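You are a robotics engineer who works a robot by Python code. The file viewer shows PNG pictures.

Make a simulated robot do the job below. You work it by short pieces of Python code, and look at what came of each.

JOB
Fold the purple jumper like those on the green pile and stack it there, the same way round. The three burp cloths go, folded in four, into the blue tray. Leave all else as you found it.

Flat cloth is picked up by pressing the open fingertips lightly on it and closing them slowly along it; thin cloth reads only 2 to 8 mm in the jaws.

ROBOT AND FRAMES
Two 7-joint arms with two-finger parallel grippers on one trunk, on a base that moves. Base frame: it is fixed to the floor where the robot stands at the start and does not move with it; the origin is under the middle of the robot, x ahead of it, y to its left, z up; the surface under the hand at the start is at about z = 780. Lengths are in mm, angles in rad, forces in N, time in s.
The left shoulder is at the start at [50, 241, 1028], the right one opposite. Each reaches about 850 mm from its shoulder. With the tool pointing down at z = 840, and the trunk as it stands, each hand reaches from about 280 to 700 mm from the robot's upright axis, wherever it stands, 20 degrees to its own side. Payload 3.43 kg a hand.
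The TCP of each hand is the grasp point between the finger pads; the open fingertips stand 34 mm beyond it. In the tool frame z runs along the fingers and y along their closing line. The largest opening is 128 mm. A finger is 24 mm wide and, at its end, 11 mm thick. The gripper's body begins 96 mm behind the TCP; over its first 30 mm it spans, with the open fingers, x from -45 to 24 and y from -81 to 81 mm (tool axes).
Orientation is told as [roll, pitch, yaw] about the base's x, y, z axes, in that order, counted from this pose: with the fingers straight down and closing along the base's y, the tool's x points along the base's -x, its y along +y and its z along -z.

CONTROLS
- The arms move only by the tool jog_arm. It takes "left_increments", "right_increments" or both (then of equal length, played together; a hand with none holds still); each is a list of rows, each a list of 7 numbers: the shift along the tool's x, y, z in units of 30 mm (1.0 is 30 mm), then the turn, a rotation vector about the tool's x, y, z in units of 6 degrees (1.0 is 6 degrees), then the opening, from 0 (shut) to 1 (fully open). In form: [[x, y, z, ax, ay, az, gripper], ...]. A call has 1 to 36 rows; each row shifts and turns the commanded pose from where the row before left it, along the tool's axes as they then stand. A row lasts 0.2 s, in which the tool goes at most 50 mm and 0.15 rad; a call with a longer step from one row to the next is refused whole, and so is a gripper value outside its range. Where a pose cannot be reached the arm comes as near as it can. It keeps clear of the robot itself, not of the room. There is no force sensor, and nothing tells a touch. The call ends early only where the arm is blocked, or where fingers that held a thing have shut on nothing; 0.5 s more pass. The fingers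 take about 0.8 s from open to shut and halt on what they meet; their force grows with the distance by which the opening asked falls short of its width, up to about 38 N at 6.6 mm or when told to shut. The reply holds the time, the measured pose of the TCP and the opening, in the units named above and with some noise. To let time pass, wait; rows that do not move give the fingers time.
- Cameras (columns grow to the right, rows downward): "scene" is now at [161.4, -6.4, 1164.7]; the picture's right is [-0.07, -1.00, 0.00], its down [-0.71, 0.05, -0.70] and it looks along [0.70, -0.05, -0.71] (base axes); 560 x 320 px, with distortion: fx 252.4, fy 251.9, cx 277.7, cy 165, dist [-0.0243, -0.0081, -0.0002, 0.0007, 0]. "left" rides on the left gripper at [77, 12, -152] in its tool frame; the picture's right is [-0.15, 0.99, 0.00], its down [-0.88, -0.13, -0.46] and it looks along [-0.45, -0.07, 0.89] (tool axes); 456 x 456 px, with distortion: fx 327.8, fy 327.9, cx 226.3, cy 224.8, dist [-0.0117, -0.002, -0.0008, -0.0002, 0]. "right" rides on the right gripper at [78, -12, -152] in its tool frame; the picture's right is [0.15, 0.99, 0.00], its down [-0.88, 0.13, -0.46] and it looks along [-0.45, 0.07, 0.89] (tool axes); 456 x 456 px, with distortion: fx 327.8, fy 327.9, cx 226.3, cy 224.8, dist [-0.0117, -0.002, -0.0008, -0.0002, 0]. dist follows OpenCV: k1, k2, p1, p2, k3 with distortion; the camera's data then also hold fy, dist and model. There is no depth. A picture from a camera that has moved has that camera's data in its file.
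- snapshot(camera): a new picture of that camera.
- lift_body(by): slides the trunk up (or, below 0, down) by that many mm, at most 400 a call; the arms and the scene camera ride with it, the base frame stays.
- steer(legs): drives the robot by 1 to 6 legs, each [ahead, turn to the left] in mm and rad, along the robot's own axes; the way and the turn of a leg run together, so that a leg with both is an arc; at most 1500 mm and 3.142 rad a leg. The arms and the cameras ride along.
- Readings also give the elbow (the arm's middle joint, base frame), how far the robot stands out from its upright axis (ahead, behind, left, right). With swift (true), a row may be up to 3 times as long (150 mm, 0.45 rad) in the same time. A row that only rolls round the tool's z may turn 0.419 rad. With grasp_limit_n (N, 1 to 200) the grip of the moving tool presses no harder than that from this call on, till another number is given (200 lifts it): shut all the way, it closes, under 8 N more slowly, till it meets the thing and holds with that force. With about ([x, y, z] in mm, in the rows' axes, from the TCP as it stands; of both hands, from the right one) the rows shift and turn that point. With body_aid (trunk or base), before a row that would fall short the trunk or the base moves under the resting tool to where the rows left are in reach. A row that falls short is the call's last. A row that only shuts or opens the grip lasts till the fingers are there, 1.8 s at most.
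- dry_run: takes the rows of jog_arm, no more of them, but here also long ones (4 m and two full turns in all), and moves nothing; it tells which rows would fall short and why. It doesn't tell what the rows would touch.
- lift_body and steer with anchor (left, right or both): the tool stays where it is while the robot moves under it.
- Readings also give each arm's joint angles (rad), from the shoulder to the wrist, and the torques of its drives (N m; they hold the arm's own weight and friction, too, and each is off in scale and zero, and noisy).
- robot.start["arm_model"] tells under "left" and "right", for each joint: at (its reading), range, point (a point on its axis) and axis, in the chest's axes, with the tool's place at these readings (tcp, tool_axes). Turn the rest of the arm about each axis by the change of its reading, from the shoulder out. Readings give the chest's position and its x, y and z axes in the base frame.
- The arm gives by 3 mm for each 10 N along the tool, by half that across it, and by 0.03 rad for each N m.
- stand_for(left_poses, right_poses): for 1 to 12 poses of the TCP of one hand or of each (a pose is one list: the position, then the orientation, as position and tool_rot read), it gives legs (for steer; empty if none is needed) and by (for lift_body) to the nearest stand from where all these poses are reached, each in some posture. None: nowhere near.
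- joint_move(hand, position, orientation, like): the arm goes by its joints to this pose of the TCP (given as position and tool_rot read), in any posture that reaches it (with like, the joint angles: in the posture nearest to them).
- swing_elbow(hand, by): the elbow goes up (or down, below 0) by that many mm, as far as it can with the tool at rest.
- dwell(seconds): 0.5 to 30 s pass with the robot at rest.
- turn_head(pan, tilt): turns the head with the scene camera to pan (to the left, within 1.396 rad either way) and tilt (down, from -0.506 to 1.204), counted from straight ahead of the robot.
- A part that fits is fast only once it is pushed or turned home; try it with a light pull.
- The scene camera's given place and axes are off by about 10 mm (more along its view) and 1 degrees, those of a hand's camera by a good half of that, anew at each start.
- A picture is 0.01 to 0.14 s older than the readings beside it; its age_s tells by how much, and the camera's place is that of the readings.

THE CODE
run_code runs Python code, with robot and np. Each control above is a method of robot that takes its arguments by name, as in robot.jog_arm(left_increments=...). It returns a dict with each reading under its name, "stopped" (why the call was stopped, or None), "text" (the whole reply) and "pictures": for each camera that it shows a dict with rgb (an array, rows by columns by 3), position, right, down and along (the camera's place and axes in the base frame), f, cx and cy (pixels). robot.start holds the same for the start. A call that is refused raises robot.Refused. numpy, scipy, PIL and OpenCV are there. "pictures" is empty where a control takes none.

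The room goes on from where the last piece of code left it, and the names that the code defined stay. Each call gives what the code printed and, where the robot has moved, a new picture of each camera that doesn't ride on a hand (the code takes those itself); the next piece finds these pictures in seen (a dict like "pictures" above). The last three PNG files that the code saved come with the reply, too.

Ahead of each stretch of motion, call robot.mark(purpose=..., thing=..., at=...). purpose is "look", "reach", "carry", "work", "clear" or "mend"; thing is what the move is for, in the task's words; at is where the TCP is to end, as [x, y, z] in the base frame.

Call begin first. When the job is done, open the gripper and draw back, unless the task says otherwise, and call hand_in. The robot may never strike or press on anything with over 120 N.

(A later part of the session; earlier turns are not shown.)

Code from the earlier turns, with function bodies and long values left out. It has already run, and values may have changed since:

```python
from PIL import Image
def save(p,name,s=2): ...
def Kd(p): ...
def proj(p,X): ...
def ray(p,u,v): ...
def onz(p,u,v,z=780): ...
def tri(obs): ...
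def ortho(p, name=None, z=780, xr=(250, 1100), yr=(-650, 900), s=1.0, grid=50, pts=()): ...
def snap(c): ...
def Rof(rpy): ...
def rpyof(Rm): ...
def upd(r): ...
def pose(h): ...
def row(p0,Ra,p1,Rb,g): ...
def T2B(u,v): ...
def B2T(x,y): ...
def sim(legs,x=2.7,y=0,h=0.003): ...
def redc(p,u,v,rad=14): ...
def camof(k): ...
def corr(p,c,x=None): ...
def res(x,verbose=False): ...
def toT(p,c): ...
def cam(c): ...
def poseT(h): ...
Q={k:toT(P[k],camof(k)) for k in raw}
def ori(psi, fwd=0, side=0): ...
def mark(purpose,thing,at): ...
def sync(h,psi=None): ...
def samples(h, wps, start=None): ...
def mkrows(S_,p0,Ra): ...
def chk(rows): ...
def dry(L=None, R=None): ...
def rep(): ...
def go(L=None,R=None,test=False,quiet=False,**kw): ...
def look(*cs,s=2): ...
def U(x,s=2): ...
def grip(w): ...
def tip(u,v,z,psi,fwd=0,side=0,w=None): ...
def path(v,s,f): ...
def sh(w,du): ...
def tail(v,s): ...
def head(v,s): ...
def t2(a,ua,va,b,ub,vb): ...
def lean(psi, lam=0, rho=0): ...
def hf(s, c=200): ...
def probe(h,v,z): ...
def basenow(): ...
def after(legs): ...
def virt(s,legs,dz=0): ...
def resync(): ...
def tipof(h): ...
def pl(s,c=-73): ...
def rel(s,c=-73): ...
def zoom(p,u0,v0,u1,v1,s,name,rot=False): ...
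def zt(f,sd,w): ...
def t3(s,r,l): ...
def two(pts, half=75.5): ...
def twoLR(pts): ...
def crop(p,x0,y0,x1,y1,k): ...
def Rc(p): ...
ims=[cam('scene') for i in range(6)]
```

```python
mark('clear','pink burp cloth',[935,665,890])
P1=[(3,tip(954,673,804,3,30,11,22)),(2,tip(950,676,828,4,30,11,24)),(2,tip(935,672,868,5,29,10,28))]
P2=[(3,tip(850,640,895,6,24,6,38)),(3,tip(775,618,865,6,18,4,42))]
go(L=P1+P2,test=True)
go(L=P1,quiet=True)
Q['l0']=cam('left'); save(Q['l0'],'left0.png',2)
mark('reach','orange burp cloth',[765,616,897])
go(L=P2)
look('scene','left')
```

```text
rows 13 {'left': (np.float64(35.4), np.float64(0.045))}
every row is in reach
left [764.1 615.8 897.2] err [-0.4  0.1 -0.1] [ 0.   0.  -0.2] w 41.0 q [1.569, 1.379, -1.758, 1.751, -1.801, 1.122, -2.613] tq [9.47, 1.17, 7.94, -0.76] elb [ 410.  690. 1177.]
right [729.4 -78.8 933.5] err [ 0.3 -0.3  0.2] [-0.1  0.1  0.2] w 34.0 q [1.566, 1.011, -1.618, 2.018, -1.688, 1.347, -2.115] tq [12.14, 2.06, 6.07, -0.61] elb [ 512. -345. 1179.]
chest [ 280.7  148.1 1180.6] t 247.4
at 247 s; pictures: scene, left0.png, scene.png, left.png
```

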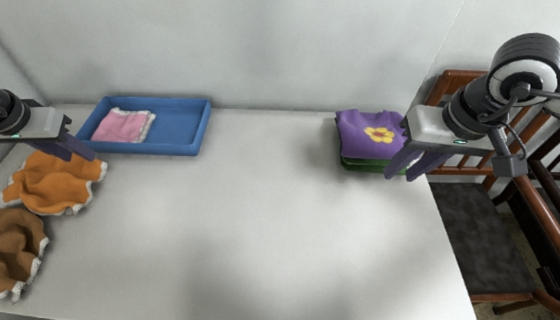

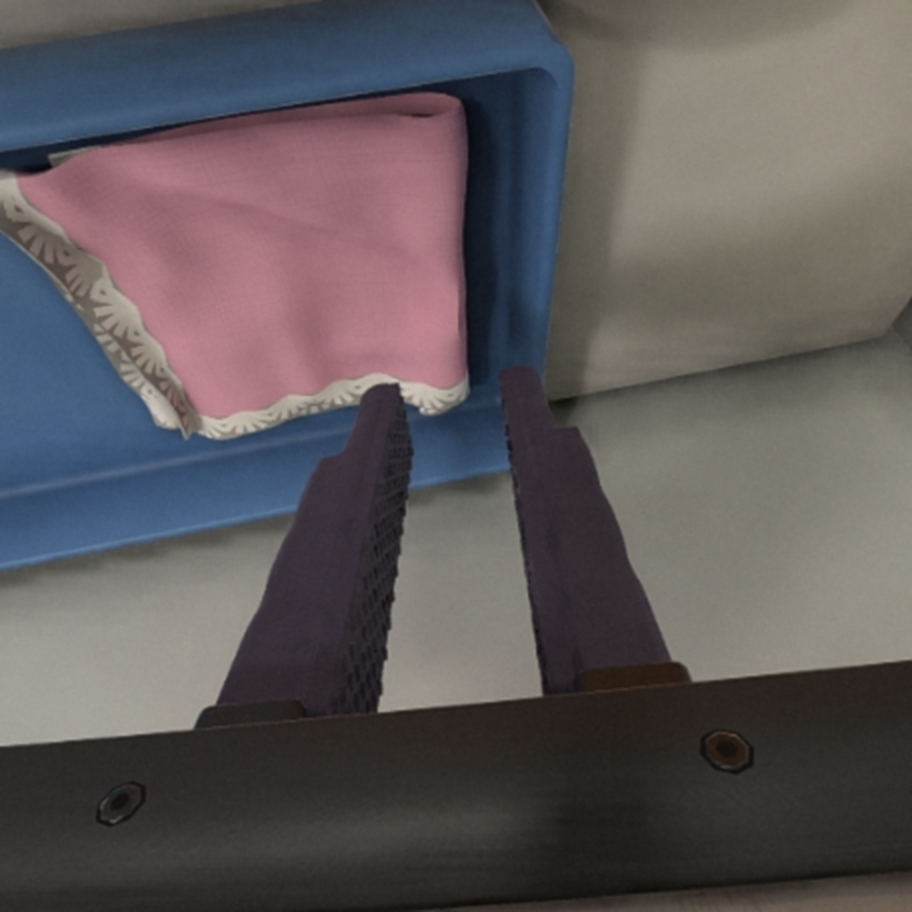

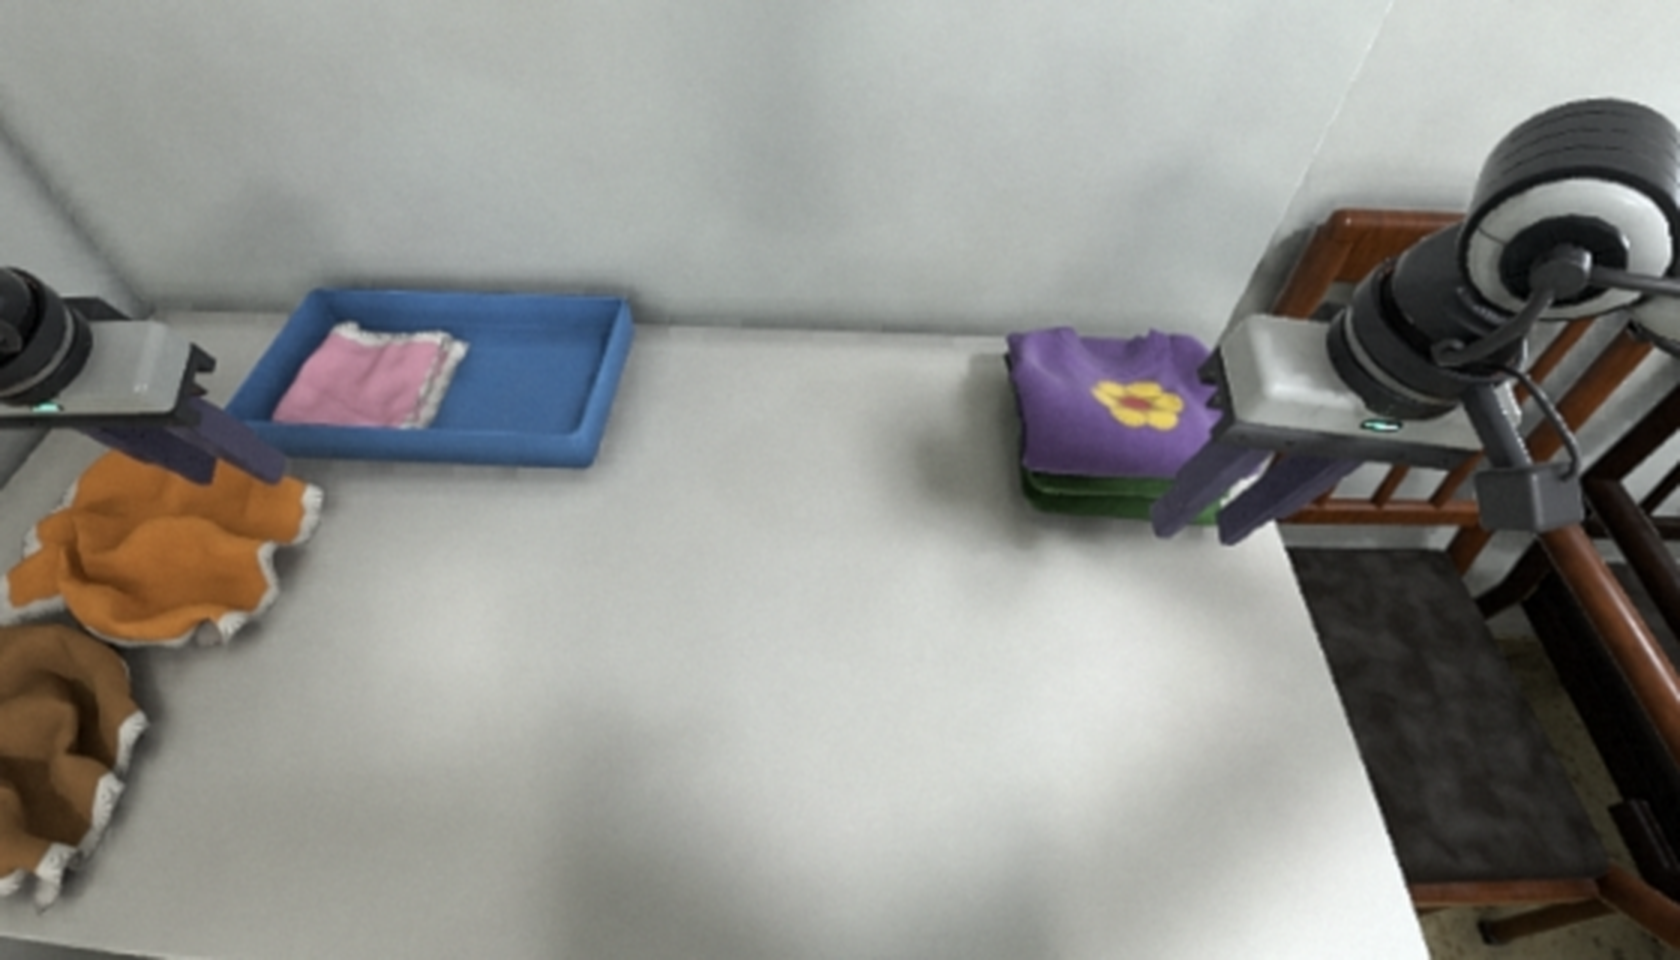

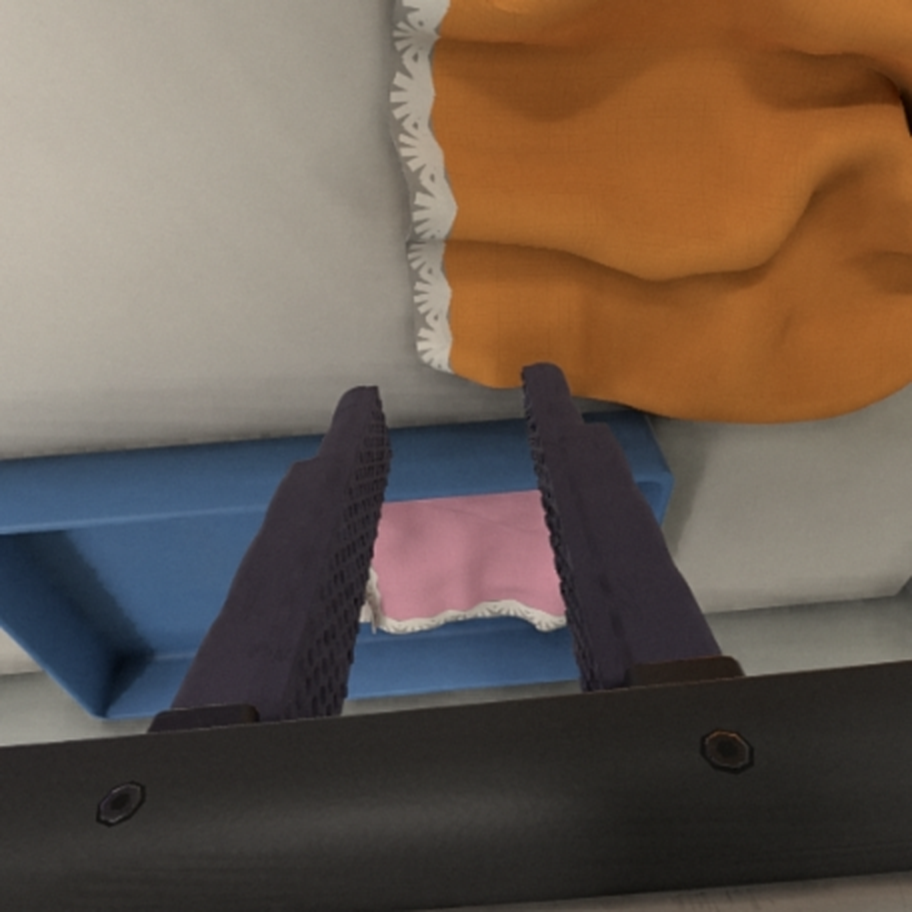

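```python
t2('s',268,545,'l',440,238)
t2('s',310,487,'l',440,368)
t2('s',272,590,'l',420,75)
t2('s',190,520,'l',670,278)
t2('s',150,442,'l',770,420)
a=ortho(Q['l'],None,z=790,xr=(650,880),yr=(570,800),s=3.4,grid=20)
b=ortho(Q['l0'],None,z=795,xr=(830,1060),yr=(500,730),s=3.4,grid=20)
Image.fromarray(np.hstack([a,b])).save('o1.png')
```

```text
[746.1 618.8 808.4] [array([ 0.2, -0.6]), array([ 0.1, -2.2])]
[807.4 616.  803.1] [array([-0. ,  0.2]), array([0.1, 0.7])]
[709.8 614.4 786.1] [array([-1.4,  2.2]), array([-2. , 10.3])]
[769.9 703.1 804.4] [array([ 0.2, -0.8]), array([ 0.2, -2.8])]
[815.4 739.  843.1] [array([0.3, 0.9]), array([1. , 2.9])]
at 247 s; pictures: o1.png
```

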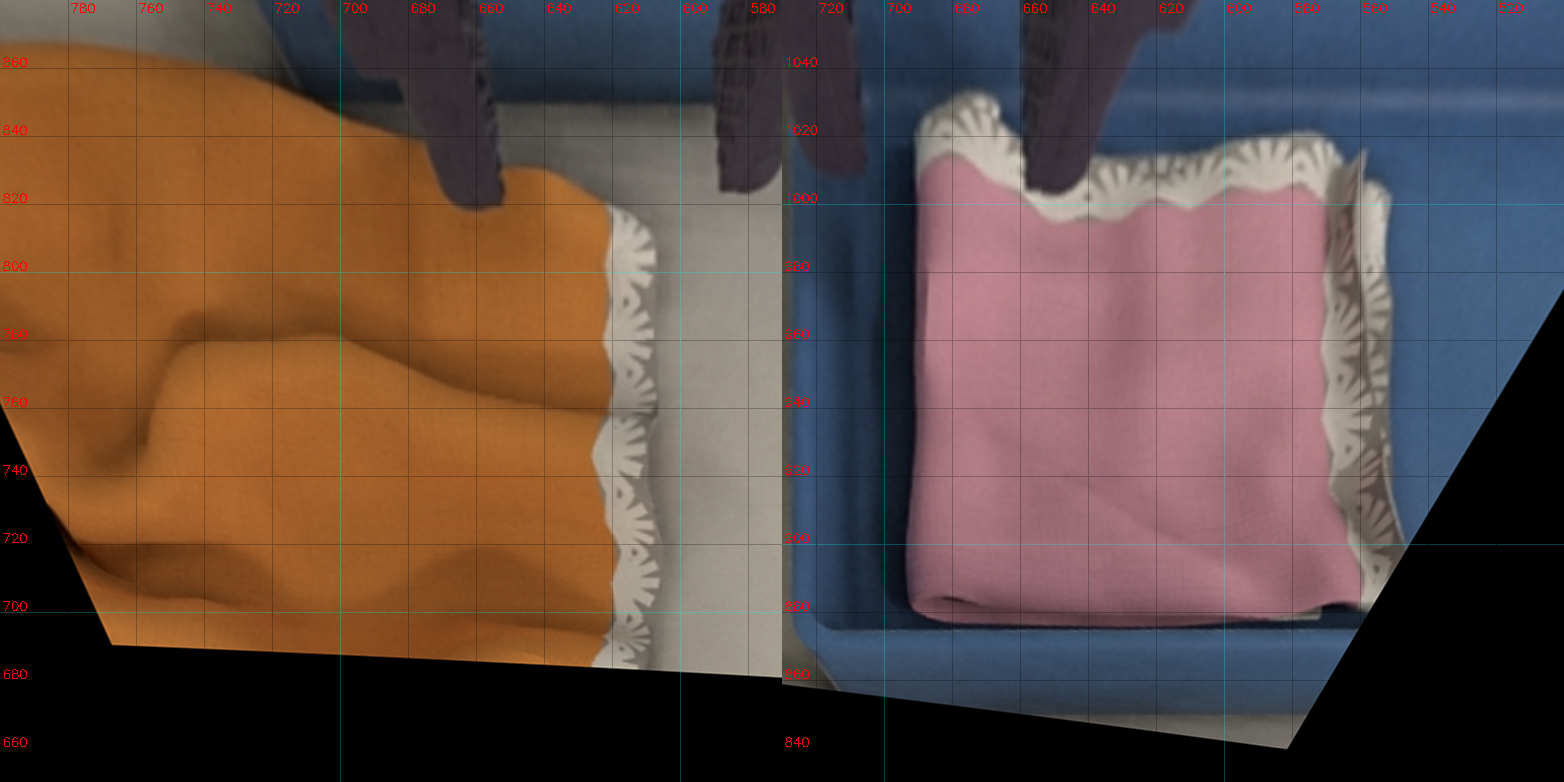

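```python
mark('reach','orange burp cloth',[765,620,817])
go(L=[(3,tip(774,620,810,4,14,0,40)),(2,tip(774,620,zt(12,0,0)-1.6,4,12,0,40))],quiet=True)
mark('work','orange burp cloth',[767,612,817])
go(L=[(6,tip(774,612,zt(12,0,0)-1.8,4,12,0,0))])
look('left')
```

```text
left [766.8 613.1 817.1] err [-0.2  1.1  0.9] [ 0.3 -0.3  0.3] w 2.0 q [1.47, 1.25, -1.861, 1.546, -1.679, 0.983, -2.721] tq [8.96, 1.32, 6.35, -0.21] elb [ 446.  677. 1161.]
right [729.3 -78.9 933.7] err [ 0.2 -0.4  0.4] [-0.1  0.   0.2] w 34.0 q [1.569, 1.011, -1.616, 2.019, -1.684, 1.351, -2.115] tq [11.67, 2.49, 6.18, -0.78] elb [ 512. -345. 1178.]
chest [ 280.4  147.9 1178.6] t 250.2
at 250 s; pictures: scene, left.png
```

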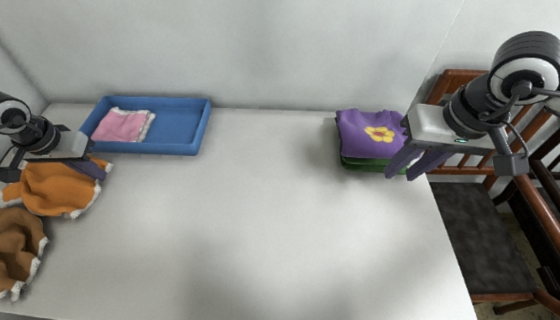

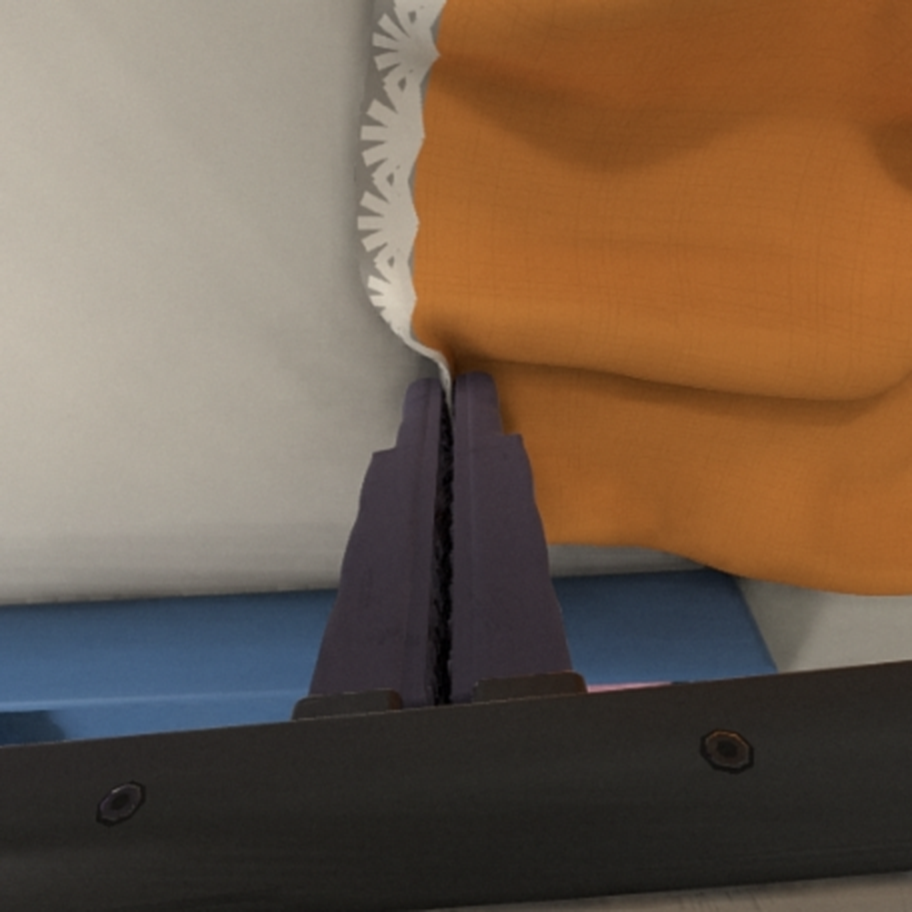

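```python
mark('carry','orange burp cloth',[715,62,828])
go(L=[(2,tip(773,585,799,4,12,0)),(4,tip(765,455,802,3,11,-2)),(5,tip(730,270,802,2,9,-5)),(4,tip(718,125,800,0,8,-8)),(3,tip(717,55,794,0,8,-10))])
look('scene','left','right')
```

```text
left [712.8  60.9 826.7] err [ 0.6  0.1 -0.5] [-0.2 -0.  -0. ] w 2.0 q [1.393, 0.079, -1.751, 1.532, -1.878, 1.187, -1.602] tq [12.92, 0.37, 7.61, 0.22] elb [ 636.  393. 1119.]
right [729.3 -78.7 933.5] err [ 0.2 -0.2  0.2] [-0.1  0.1  0.2] w 34.0 q [1.583, 1.011, -1.627, 2.019, -1.677, 1.347, -2.115] tq [11.73, 2.63, 6.18, -0.75] elb [ 512. -345. 1178.]
chest [ 280.6  148.  1177.1] t 254.3
at 254 s; pictures: scene, scene.png, left.png, right.png
```

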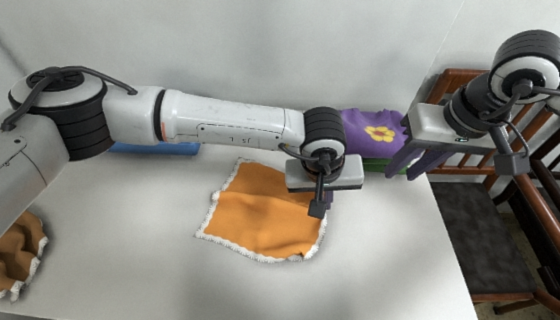

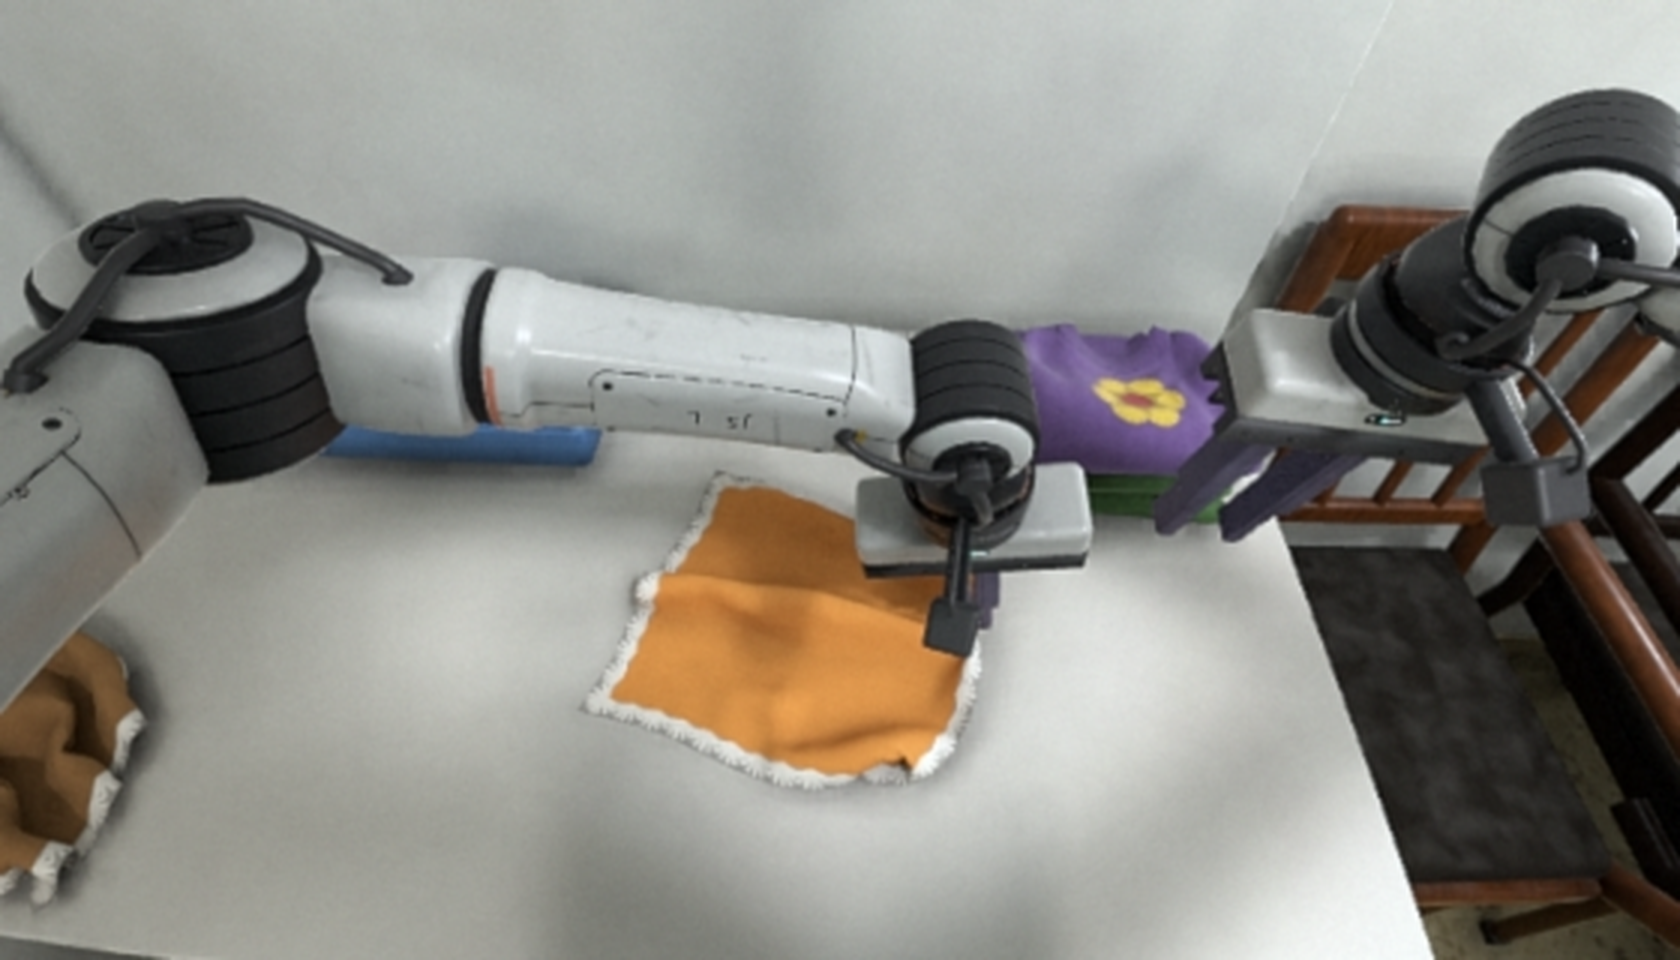

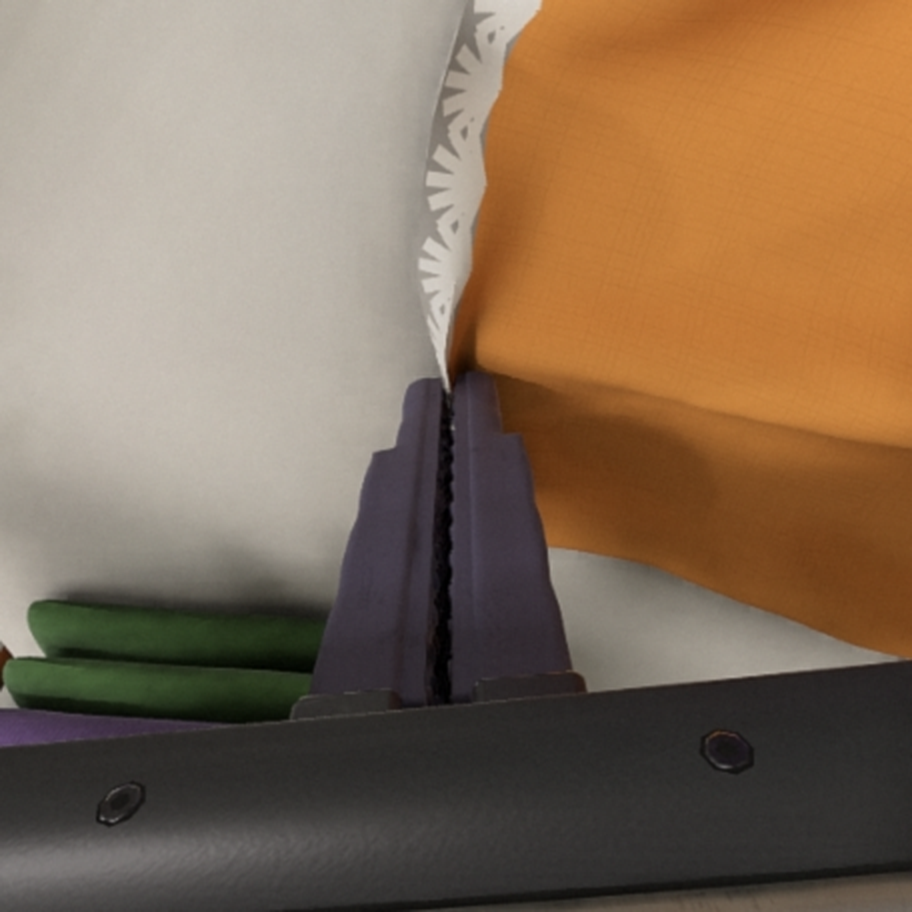

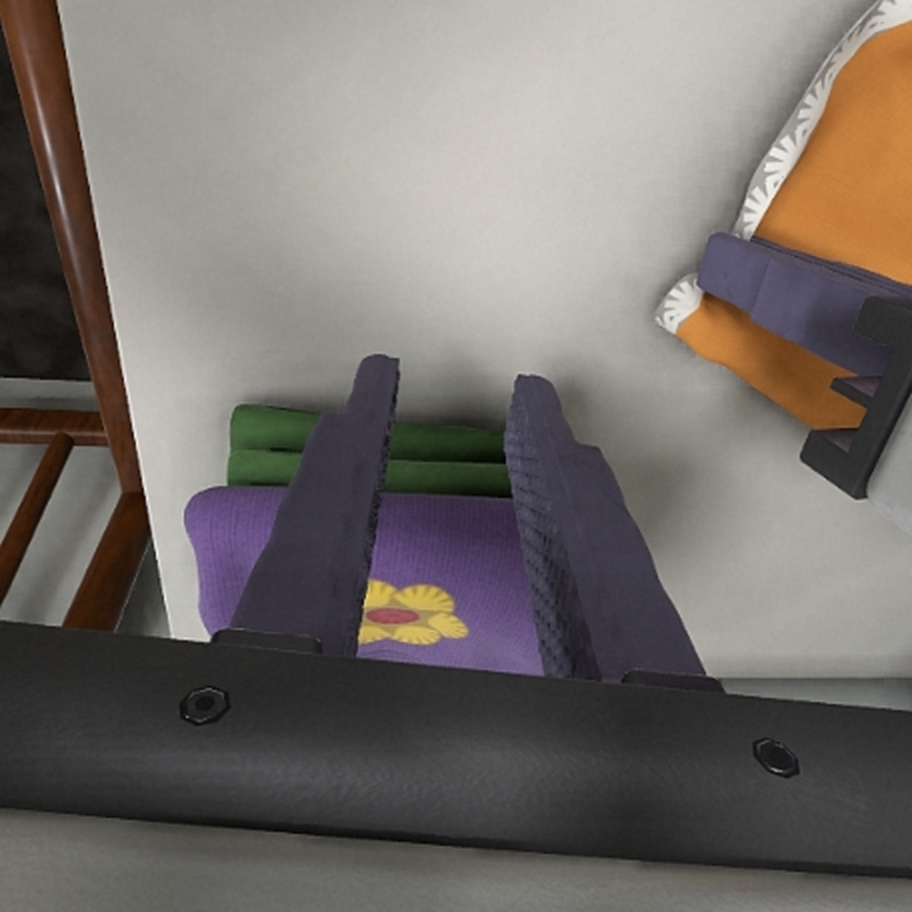

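```python
def avg(c,n=6):
    ims=[cam(c) for i in range(n)]
    p=dict(ims[0]); p['rgb']=np.mean([q['rgb'].astype(float) for q in ims],0).round().astype(np.uint8); Q[c[0]]=p; return p
avg('scene')
ortho(Q['s'],'o1.png',z=785,xr=(540,880),yr=(0,380),s=3,grid=20)
zoom(Q['s'],270,225,335,275,16,'z1.png')
```

```text
at 254 s; pictures: o1.png, z1.png
```

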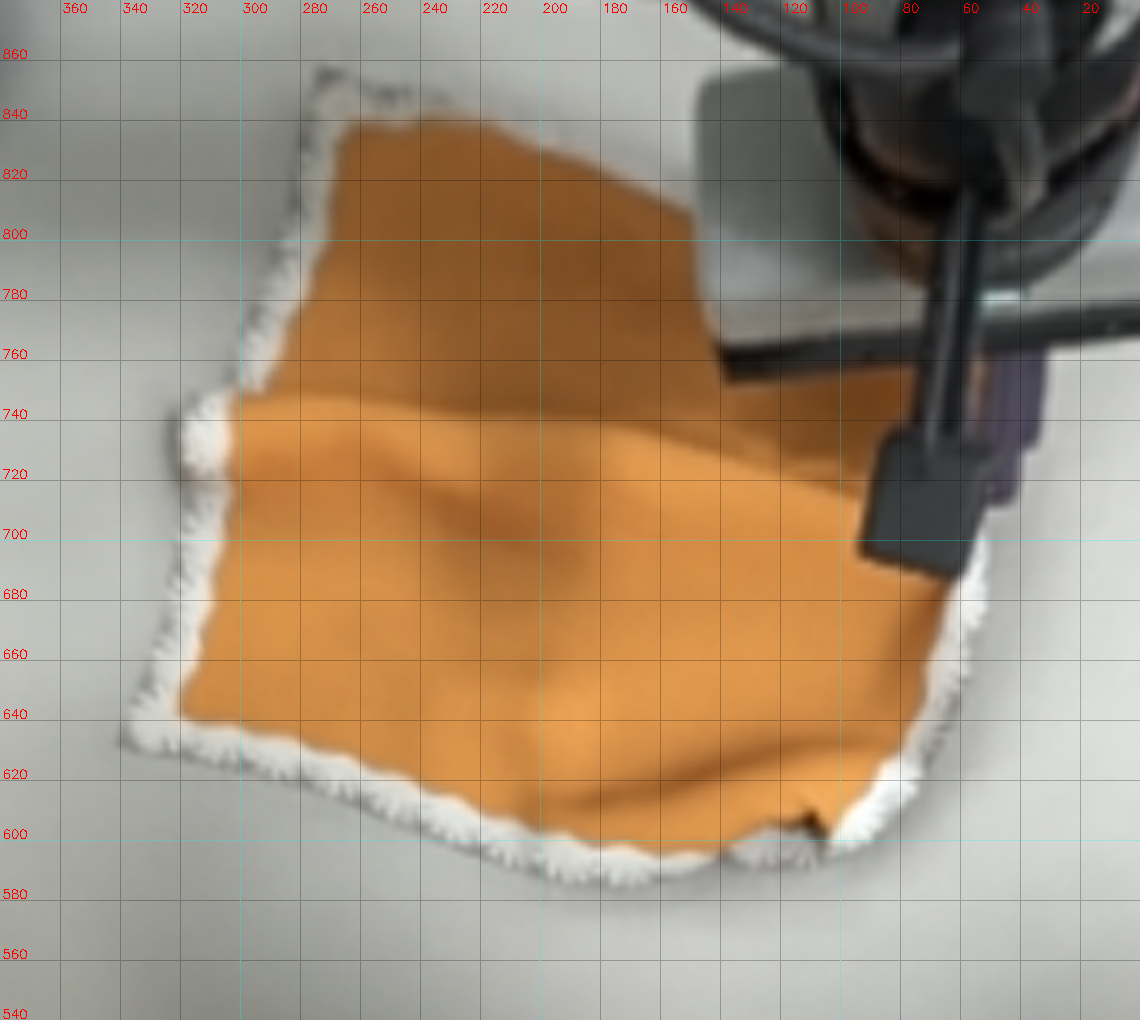

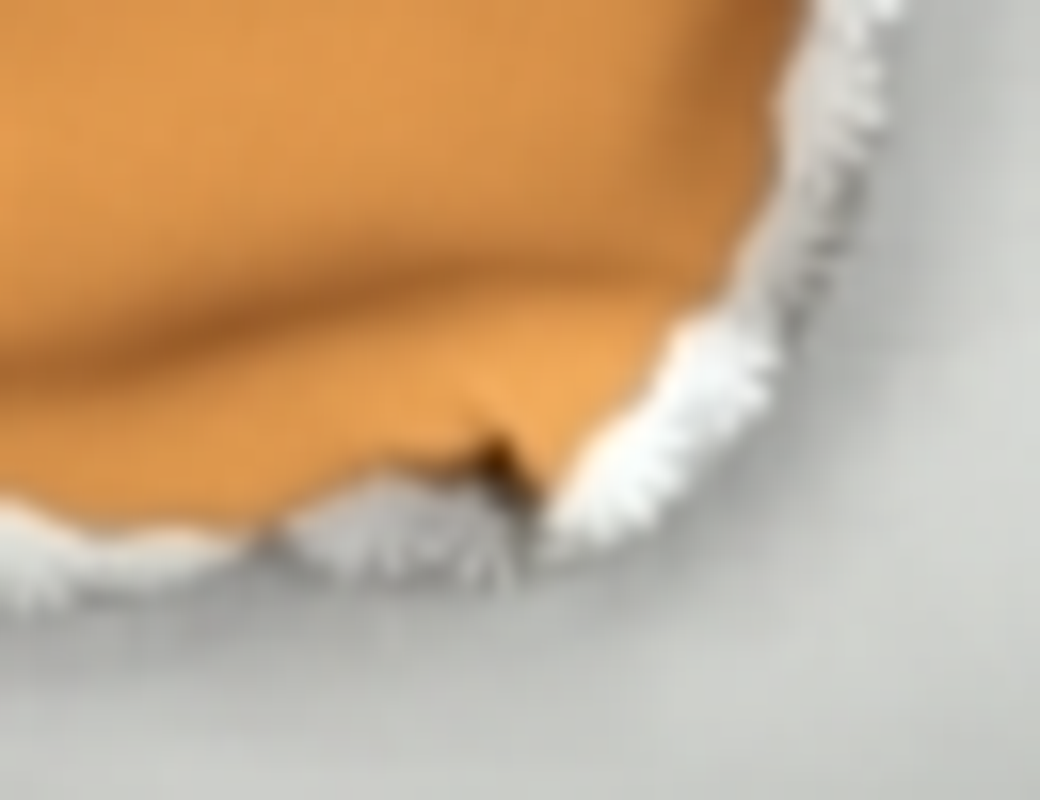

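```python
mark('clear','orange burp cloth',[712,60,875])
go(L=[(3,tip(717,47,795,0,8,-10,24)),(2,tip(714,48,830,0,8,-9,30))],quiet=True)
mark('reach','orange burp cloth',[640,320,870])
go(L=[(2,tip(700,110,862,-3,6,-7,34)),(4,tip(660,275,860,-10,2,-2,34)),(2,tip(645,318,835,-13,0,0,34))],
   R=[(2,tip(715,-65,895,0,9,6,34)),(4,tip(630,55,868,-6,3,3,34)),(2,tip(608,100,845,-10,0,0,34))])
look('scene','left','right')
```

```text
left [644.5 318.3 868.7] err [-0.5  0.3 -0.3] [ 0.1 -0.2  0.2] w 33.8 q [1.522, 0.813, -1.775, 2.138, -1.735, 1.388, -2.021] tq [11.8, 0.92, 6.23, -0.22] elb [ 558.  601. 1162.]
right [608.6  99.4 878.8] err [ 0.6 -0.6 -0.2] [-0.4  0.2  0.1] w 34.0 q [1.482, 0.405, -1.7, 2.072, -1.719, 1.473, -1.292] tq [12.15, 2.48, 5.94, 0.2] elb [ 622. -197. 1149.]
chest [ 280.6  147.9 1177.6] t 258.2
at 258 s; pictures: scene, scene.png, left.png, right.png
```

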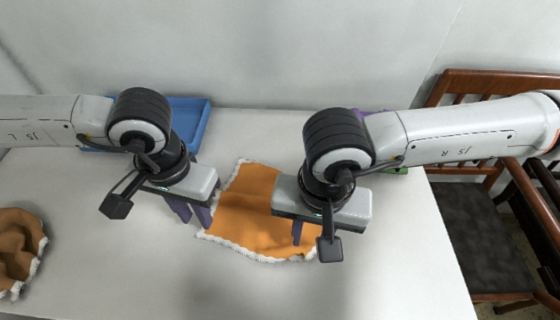

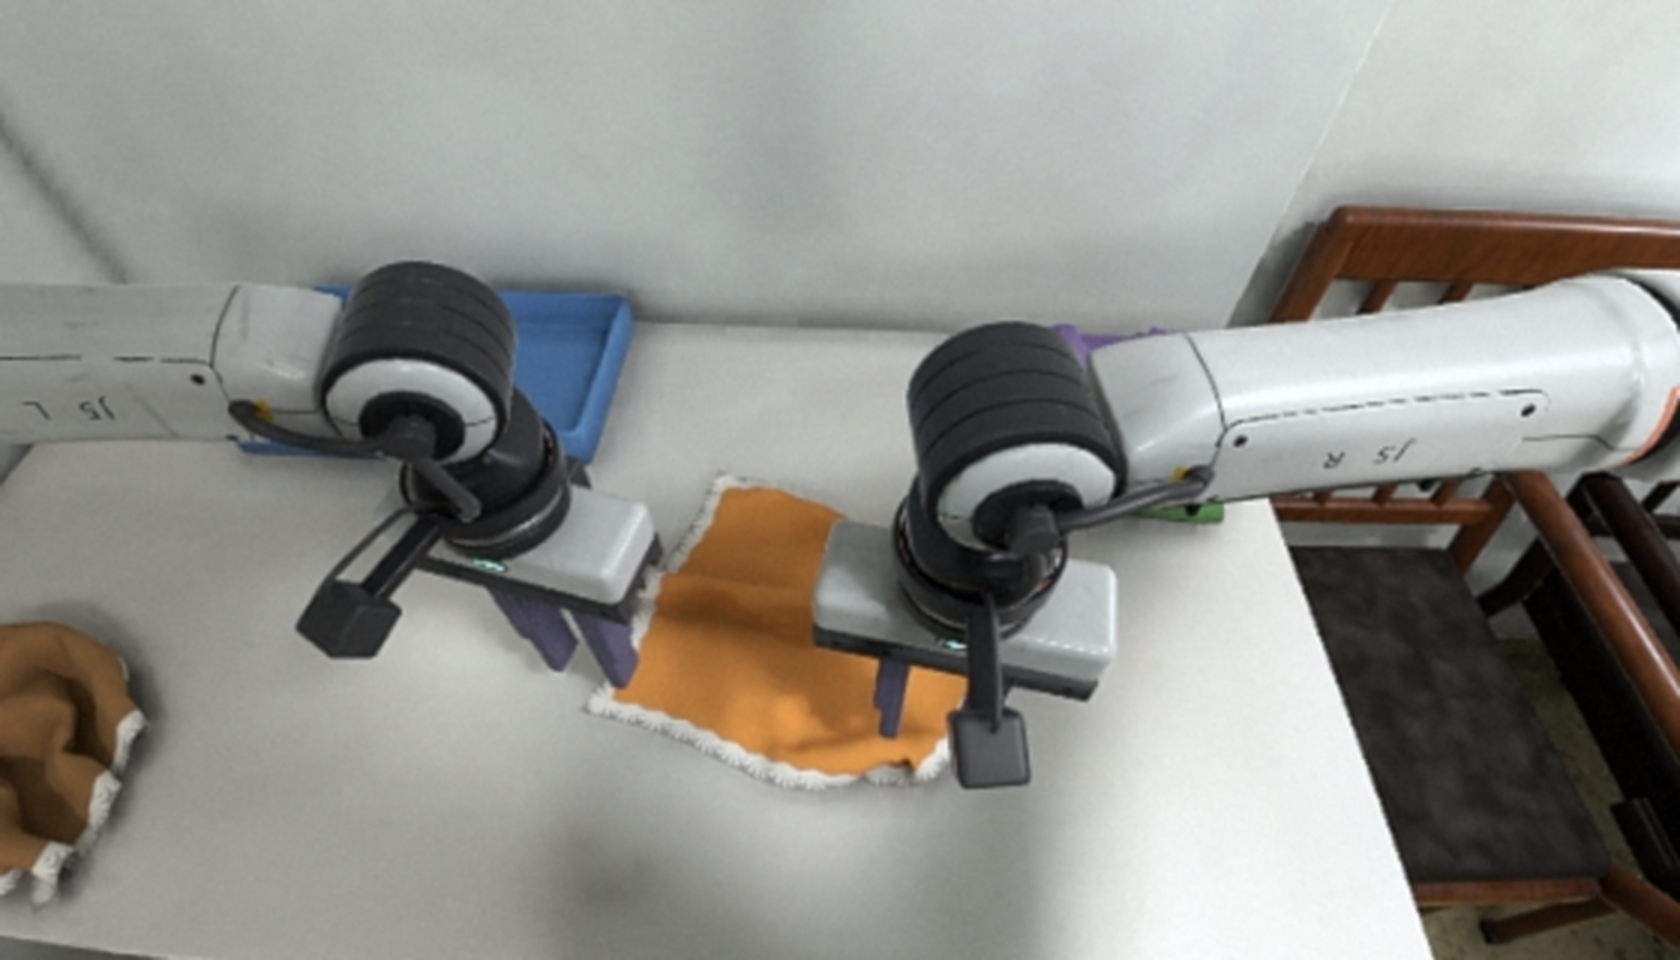

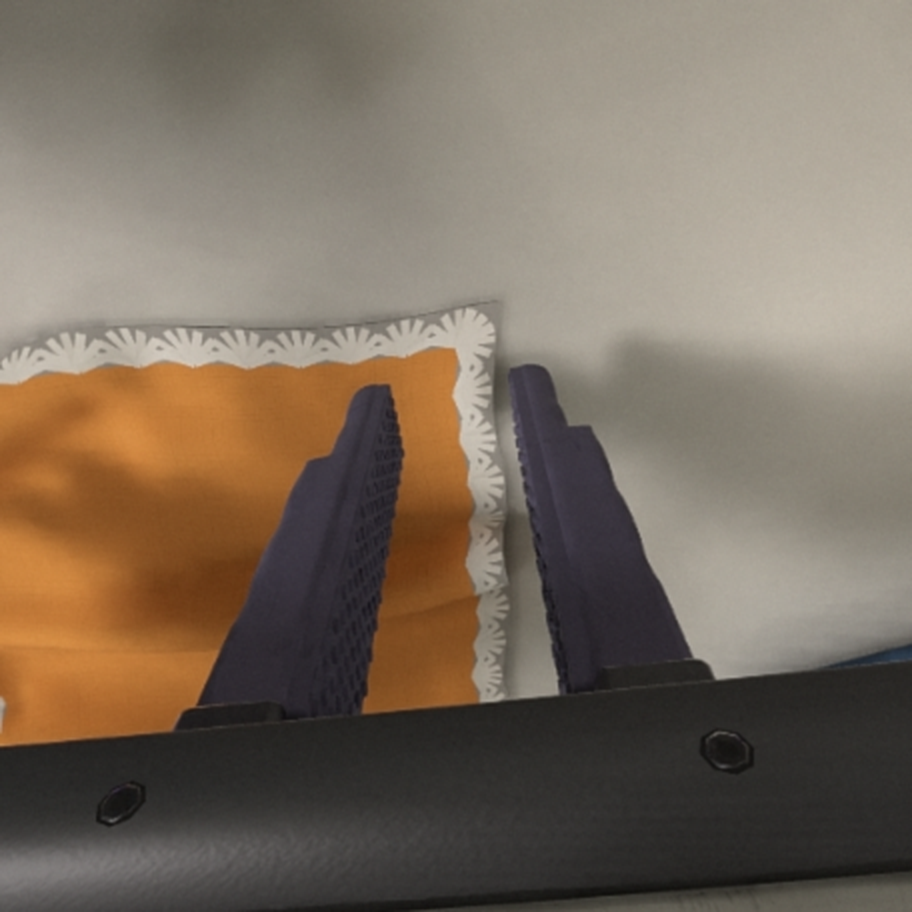

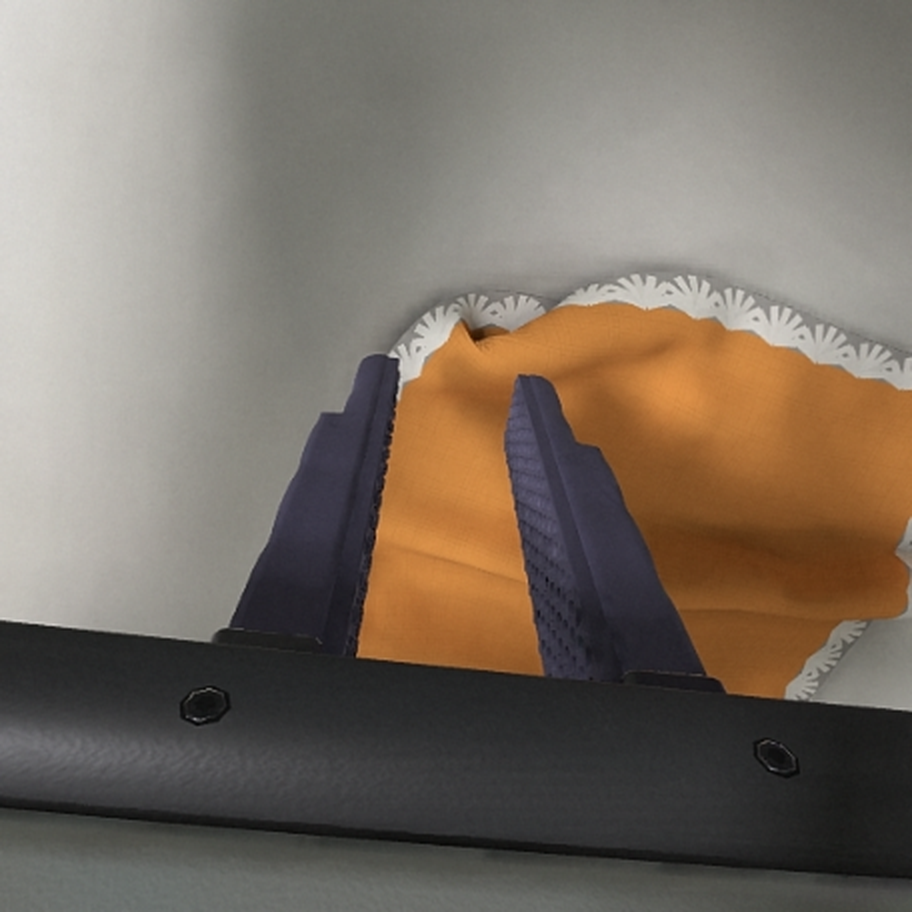

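```python
avg('right',4); avg('left',2); avg('scene',4)
zoom(Q['r'],180,125,350,215,9,'z1.png',rot=True)
a=ortho(Q['l'],None,z=784,xr=(560,720),yr=(220,380),s=5,grid=20)
b=ortho(Q['r'],None,z=786,xr=(560,720),yr=(50,210),s=5,grid=20)
Image.fromarray(np.hstack([a,b])).save('o1.png')
t2('s',908,760,'r',478,345)
t2('s',914,772,'r',462,320)
t2('s',860,775,'r',552,306)
```

```text
[600.9 108.  810.1] [array([-0. , -0.8]), array([-0.2, -2.2])]
[597.9 102.6 792.2] [array([-0.1, -0.3]), array([-0.2, -0.7])]
[597.8 138.2 778.8] [array([-0., -0.]), array([-0., -0.])]
at 258 s; pictures: z1.png, o1.png
```

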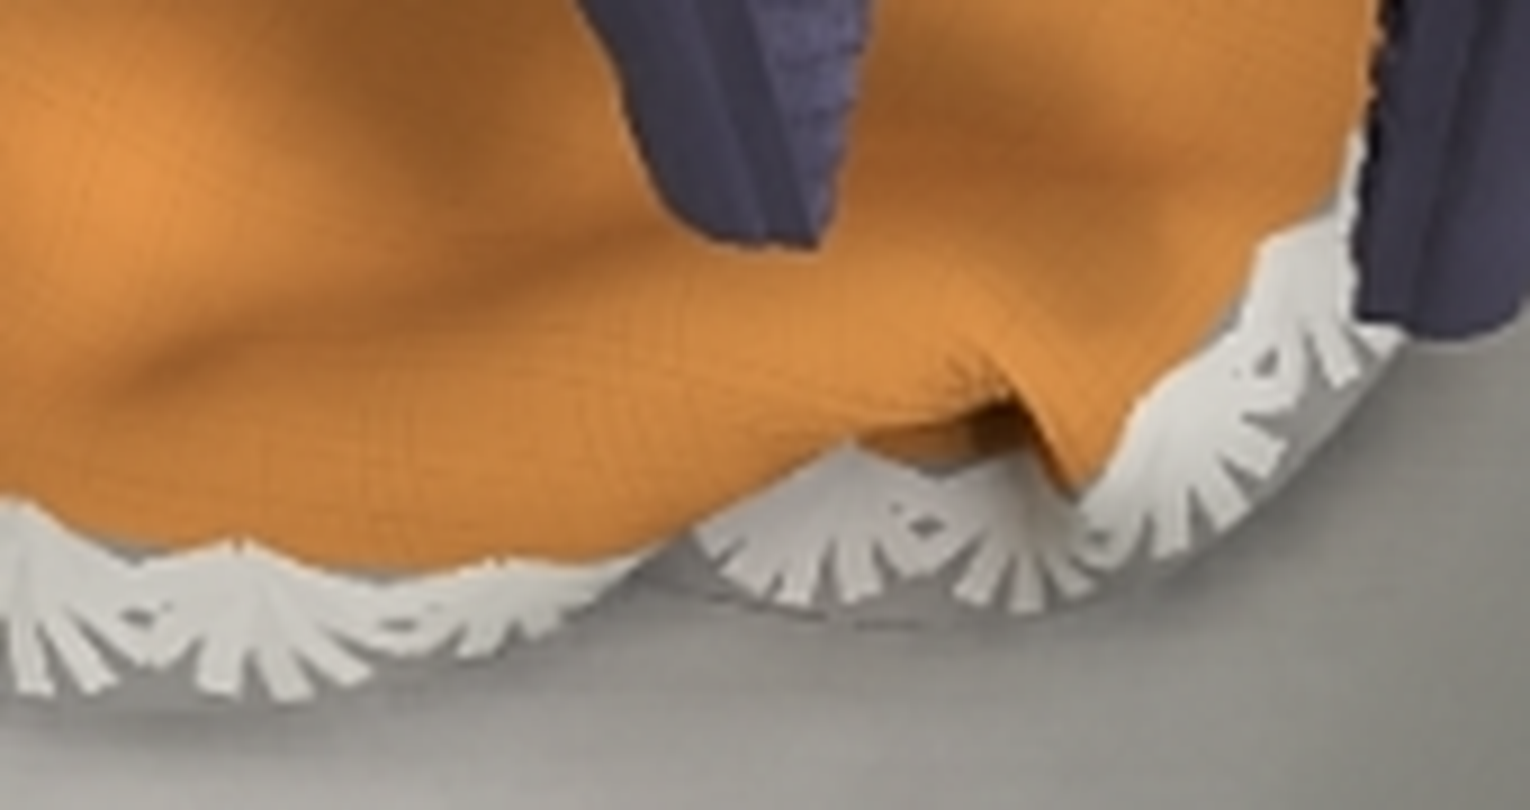

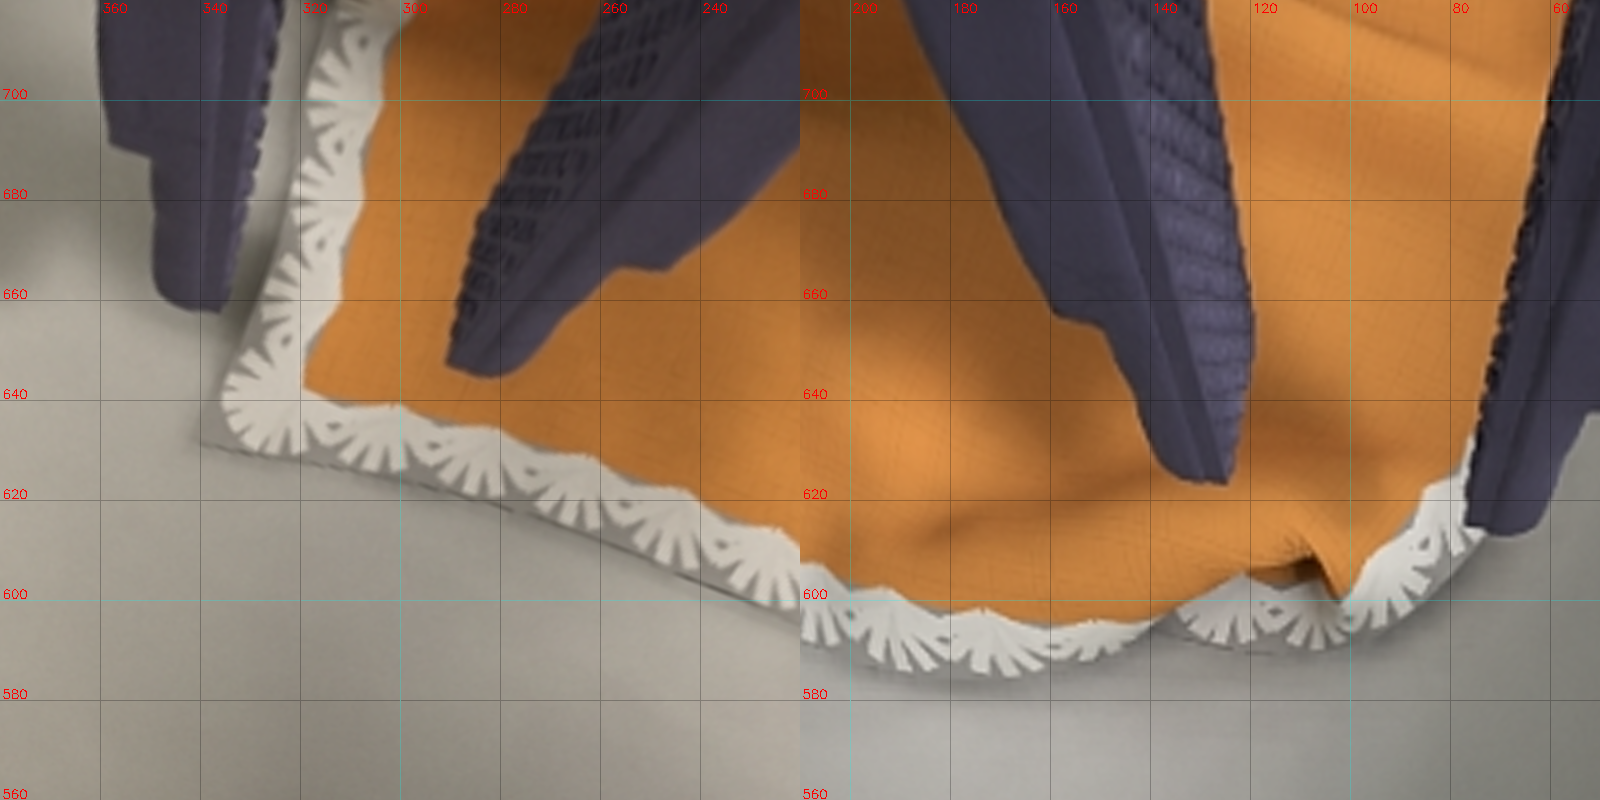

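```python
def tl(u,v,z,psi,lam=0,rho=0,w=None):
    c,f_,sd=lean(psi,lam,rho); return tip(u,v,z,c,f_,sd,w)
Lw=[(7,tip(640,330,835,32,0,0,34)),(6,tip(646,323,815,70,0,0,34))]
Rw=[(4,tl(680,110,858,8,4,0,34)),(5,tl(800,200,855,35,12,0,34)),(4,tl(838,252,825,52,16,0,34))]
go(L=Lw,R=Rw,test=True)
L2=[tip(647,322,781,72,0,0,0),tip(660,320,860,68,3,-2),tip(700,300,960,45,15,-6),tip(760,270,1040,15,28,-8),tip(800,258,1060,0,32,-10)]
R2=[tl(841,259,784,52,16,0,0),tl(850,245,860,50,16),tip(845,160,960,32,20,12),tip(815,72,1040,8,28,10),tip(800,52,1060,0,32,10)]
dry(L=[s for n,s in Lw]+L2,R=[s for n,s in Rw][1:]+R2)
```

```text
rows 13 {'left': (np.float64(5.6), np.float64(0.113)), 'right': (np.float64(33.9), np.float64(0.105))}
every row is in reach
every row is in reach
at 258 s; pictures: scene
```

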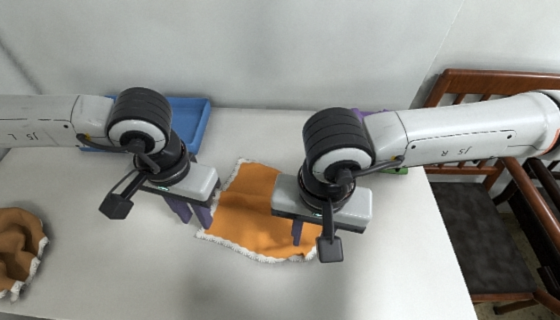

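```python
mark('reach','orange burp cloth',[832,245,858])
go(L=Lw,R=Rw)
look('scene','left','right')
a=ortho(Q['l'],None,z=784,xr=(580,740),yr=(240,400),s=5,grid=20)
b=ortho(Q['r'],None,z=784,xr=(740,900),yr=(160,320),s=5,grid=20)
Image.fromarray(np.hstack([a,b])).save('o1.png')
```

```text
left [646.3 323.4 849. ] err [0.3 0.4 0. ] [ 0.   0.1 -0.1] w 33.8 q [1.424, 0.824, -1.731, 2.108, -1.794, 1.395, -0.609] tq [10.98, 2.68, 6.07, 0.99] elb [ 553.  604. 1142.]
right [832.5 244.3 857.2] err [ 0.2 -0.3 -0.5] [ 0.  -0.1 -0.1] w 34.0 q [1.415, -0.045, -1.655, 1.025, -1.719, 1.15, -2.95] tq [16.17, 0.82, 5.71, -0.53] elb [ 635.  -59. 1129.]
chest [ 280.5  148.1 1178.4] t 261.4
at 261 s; pictures: scene, left.png, right.png, o1.png
```

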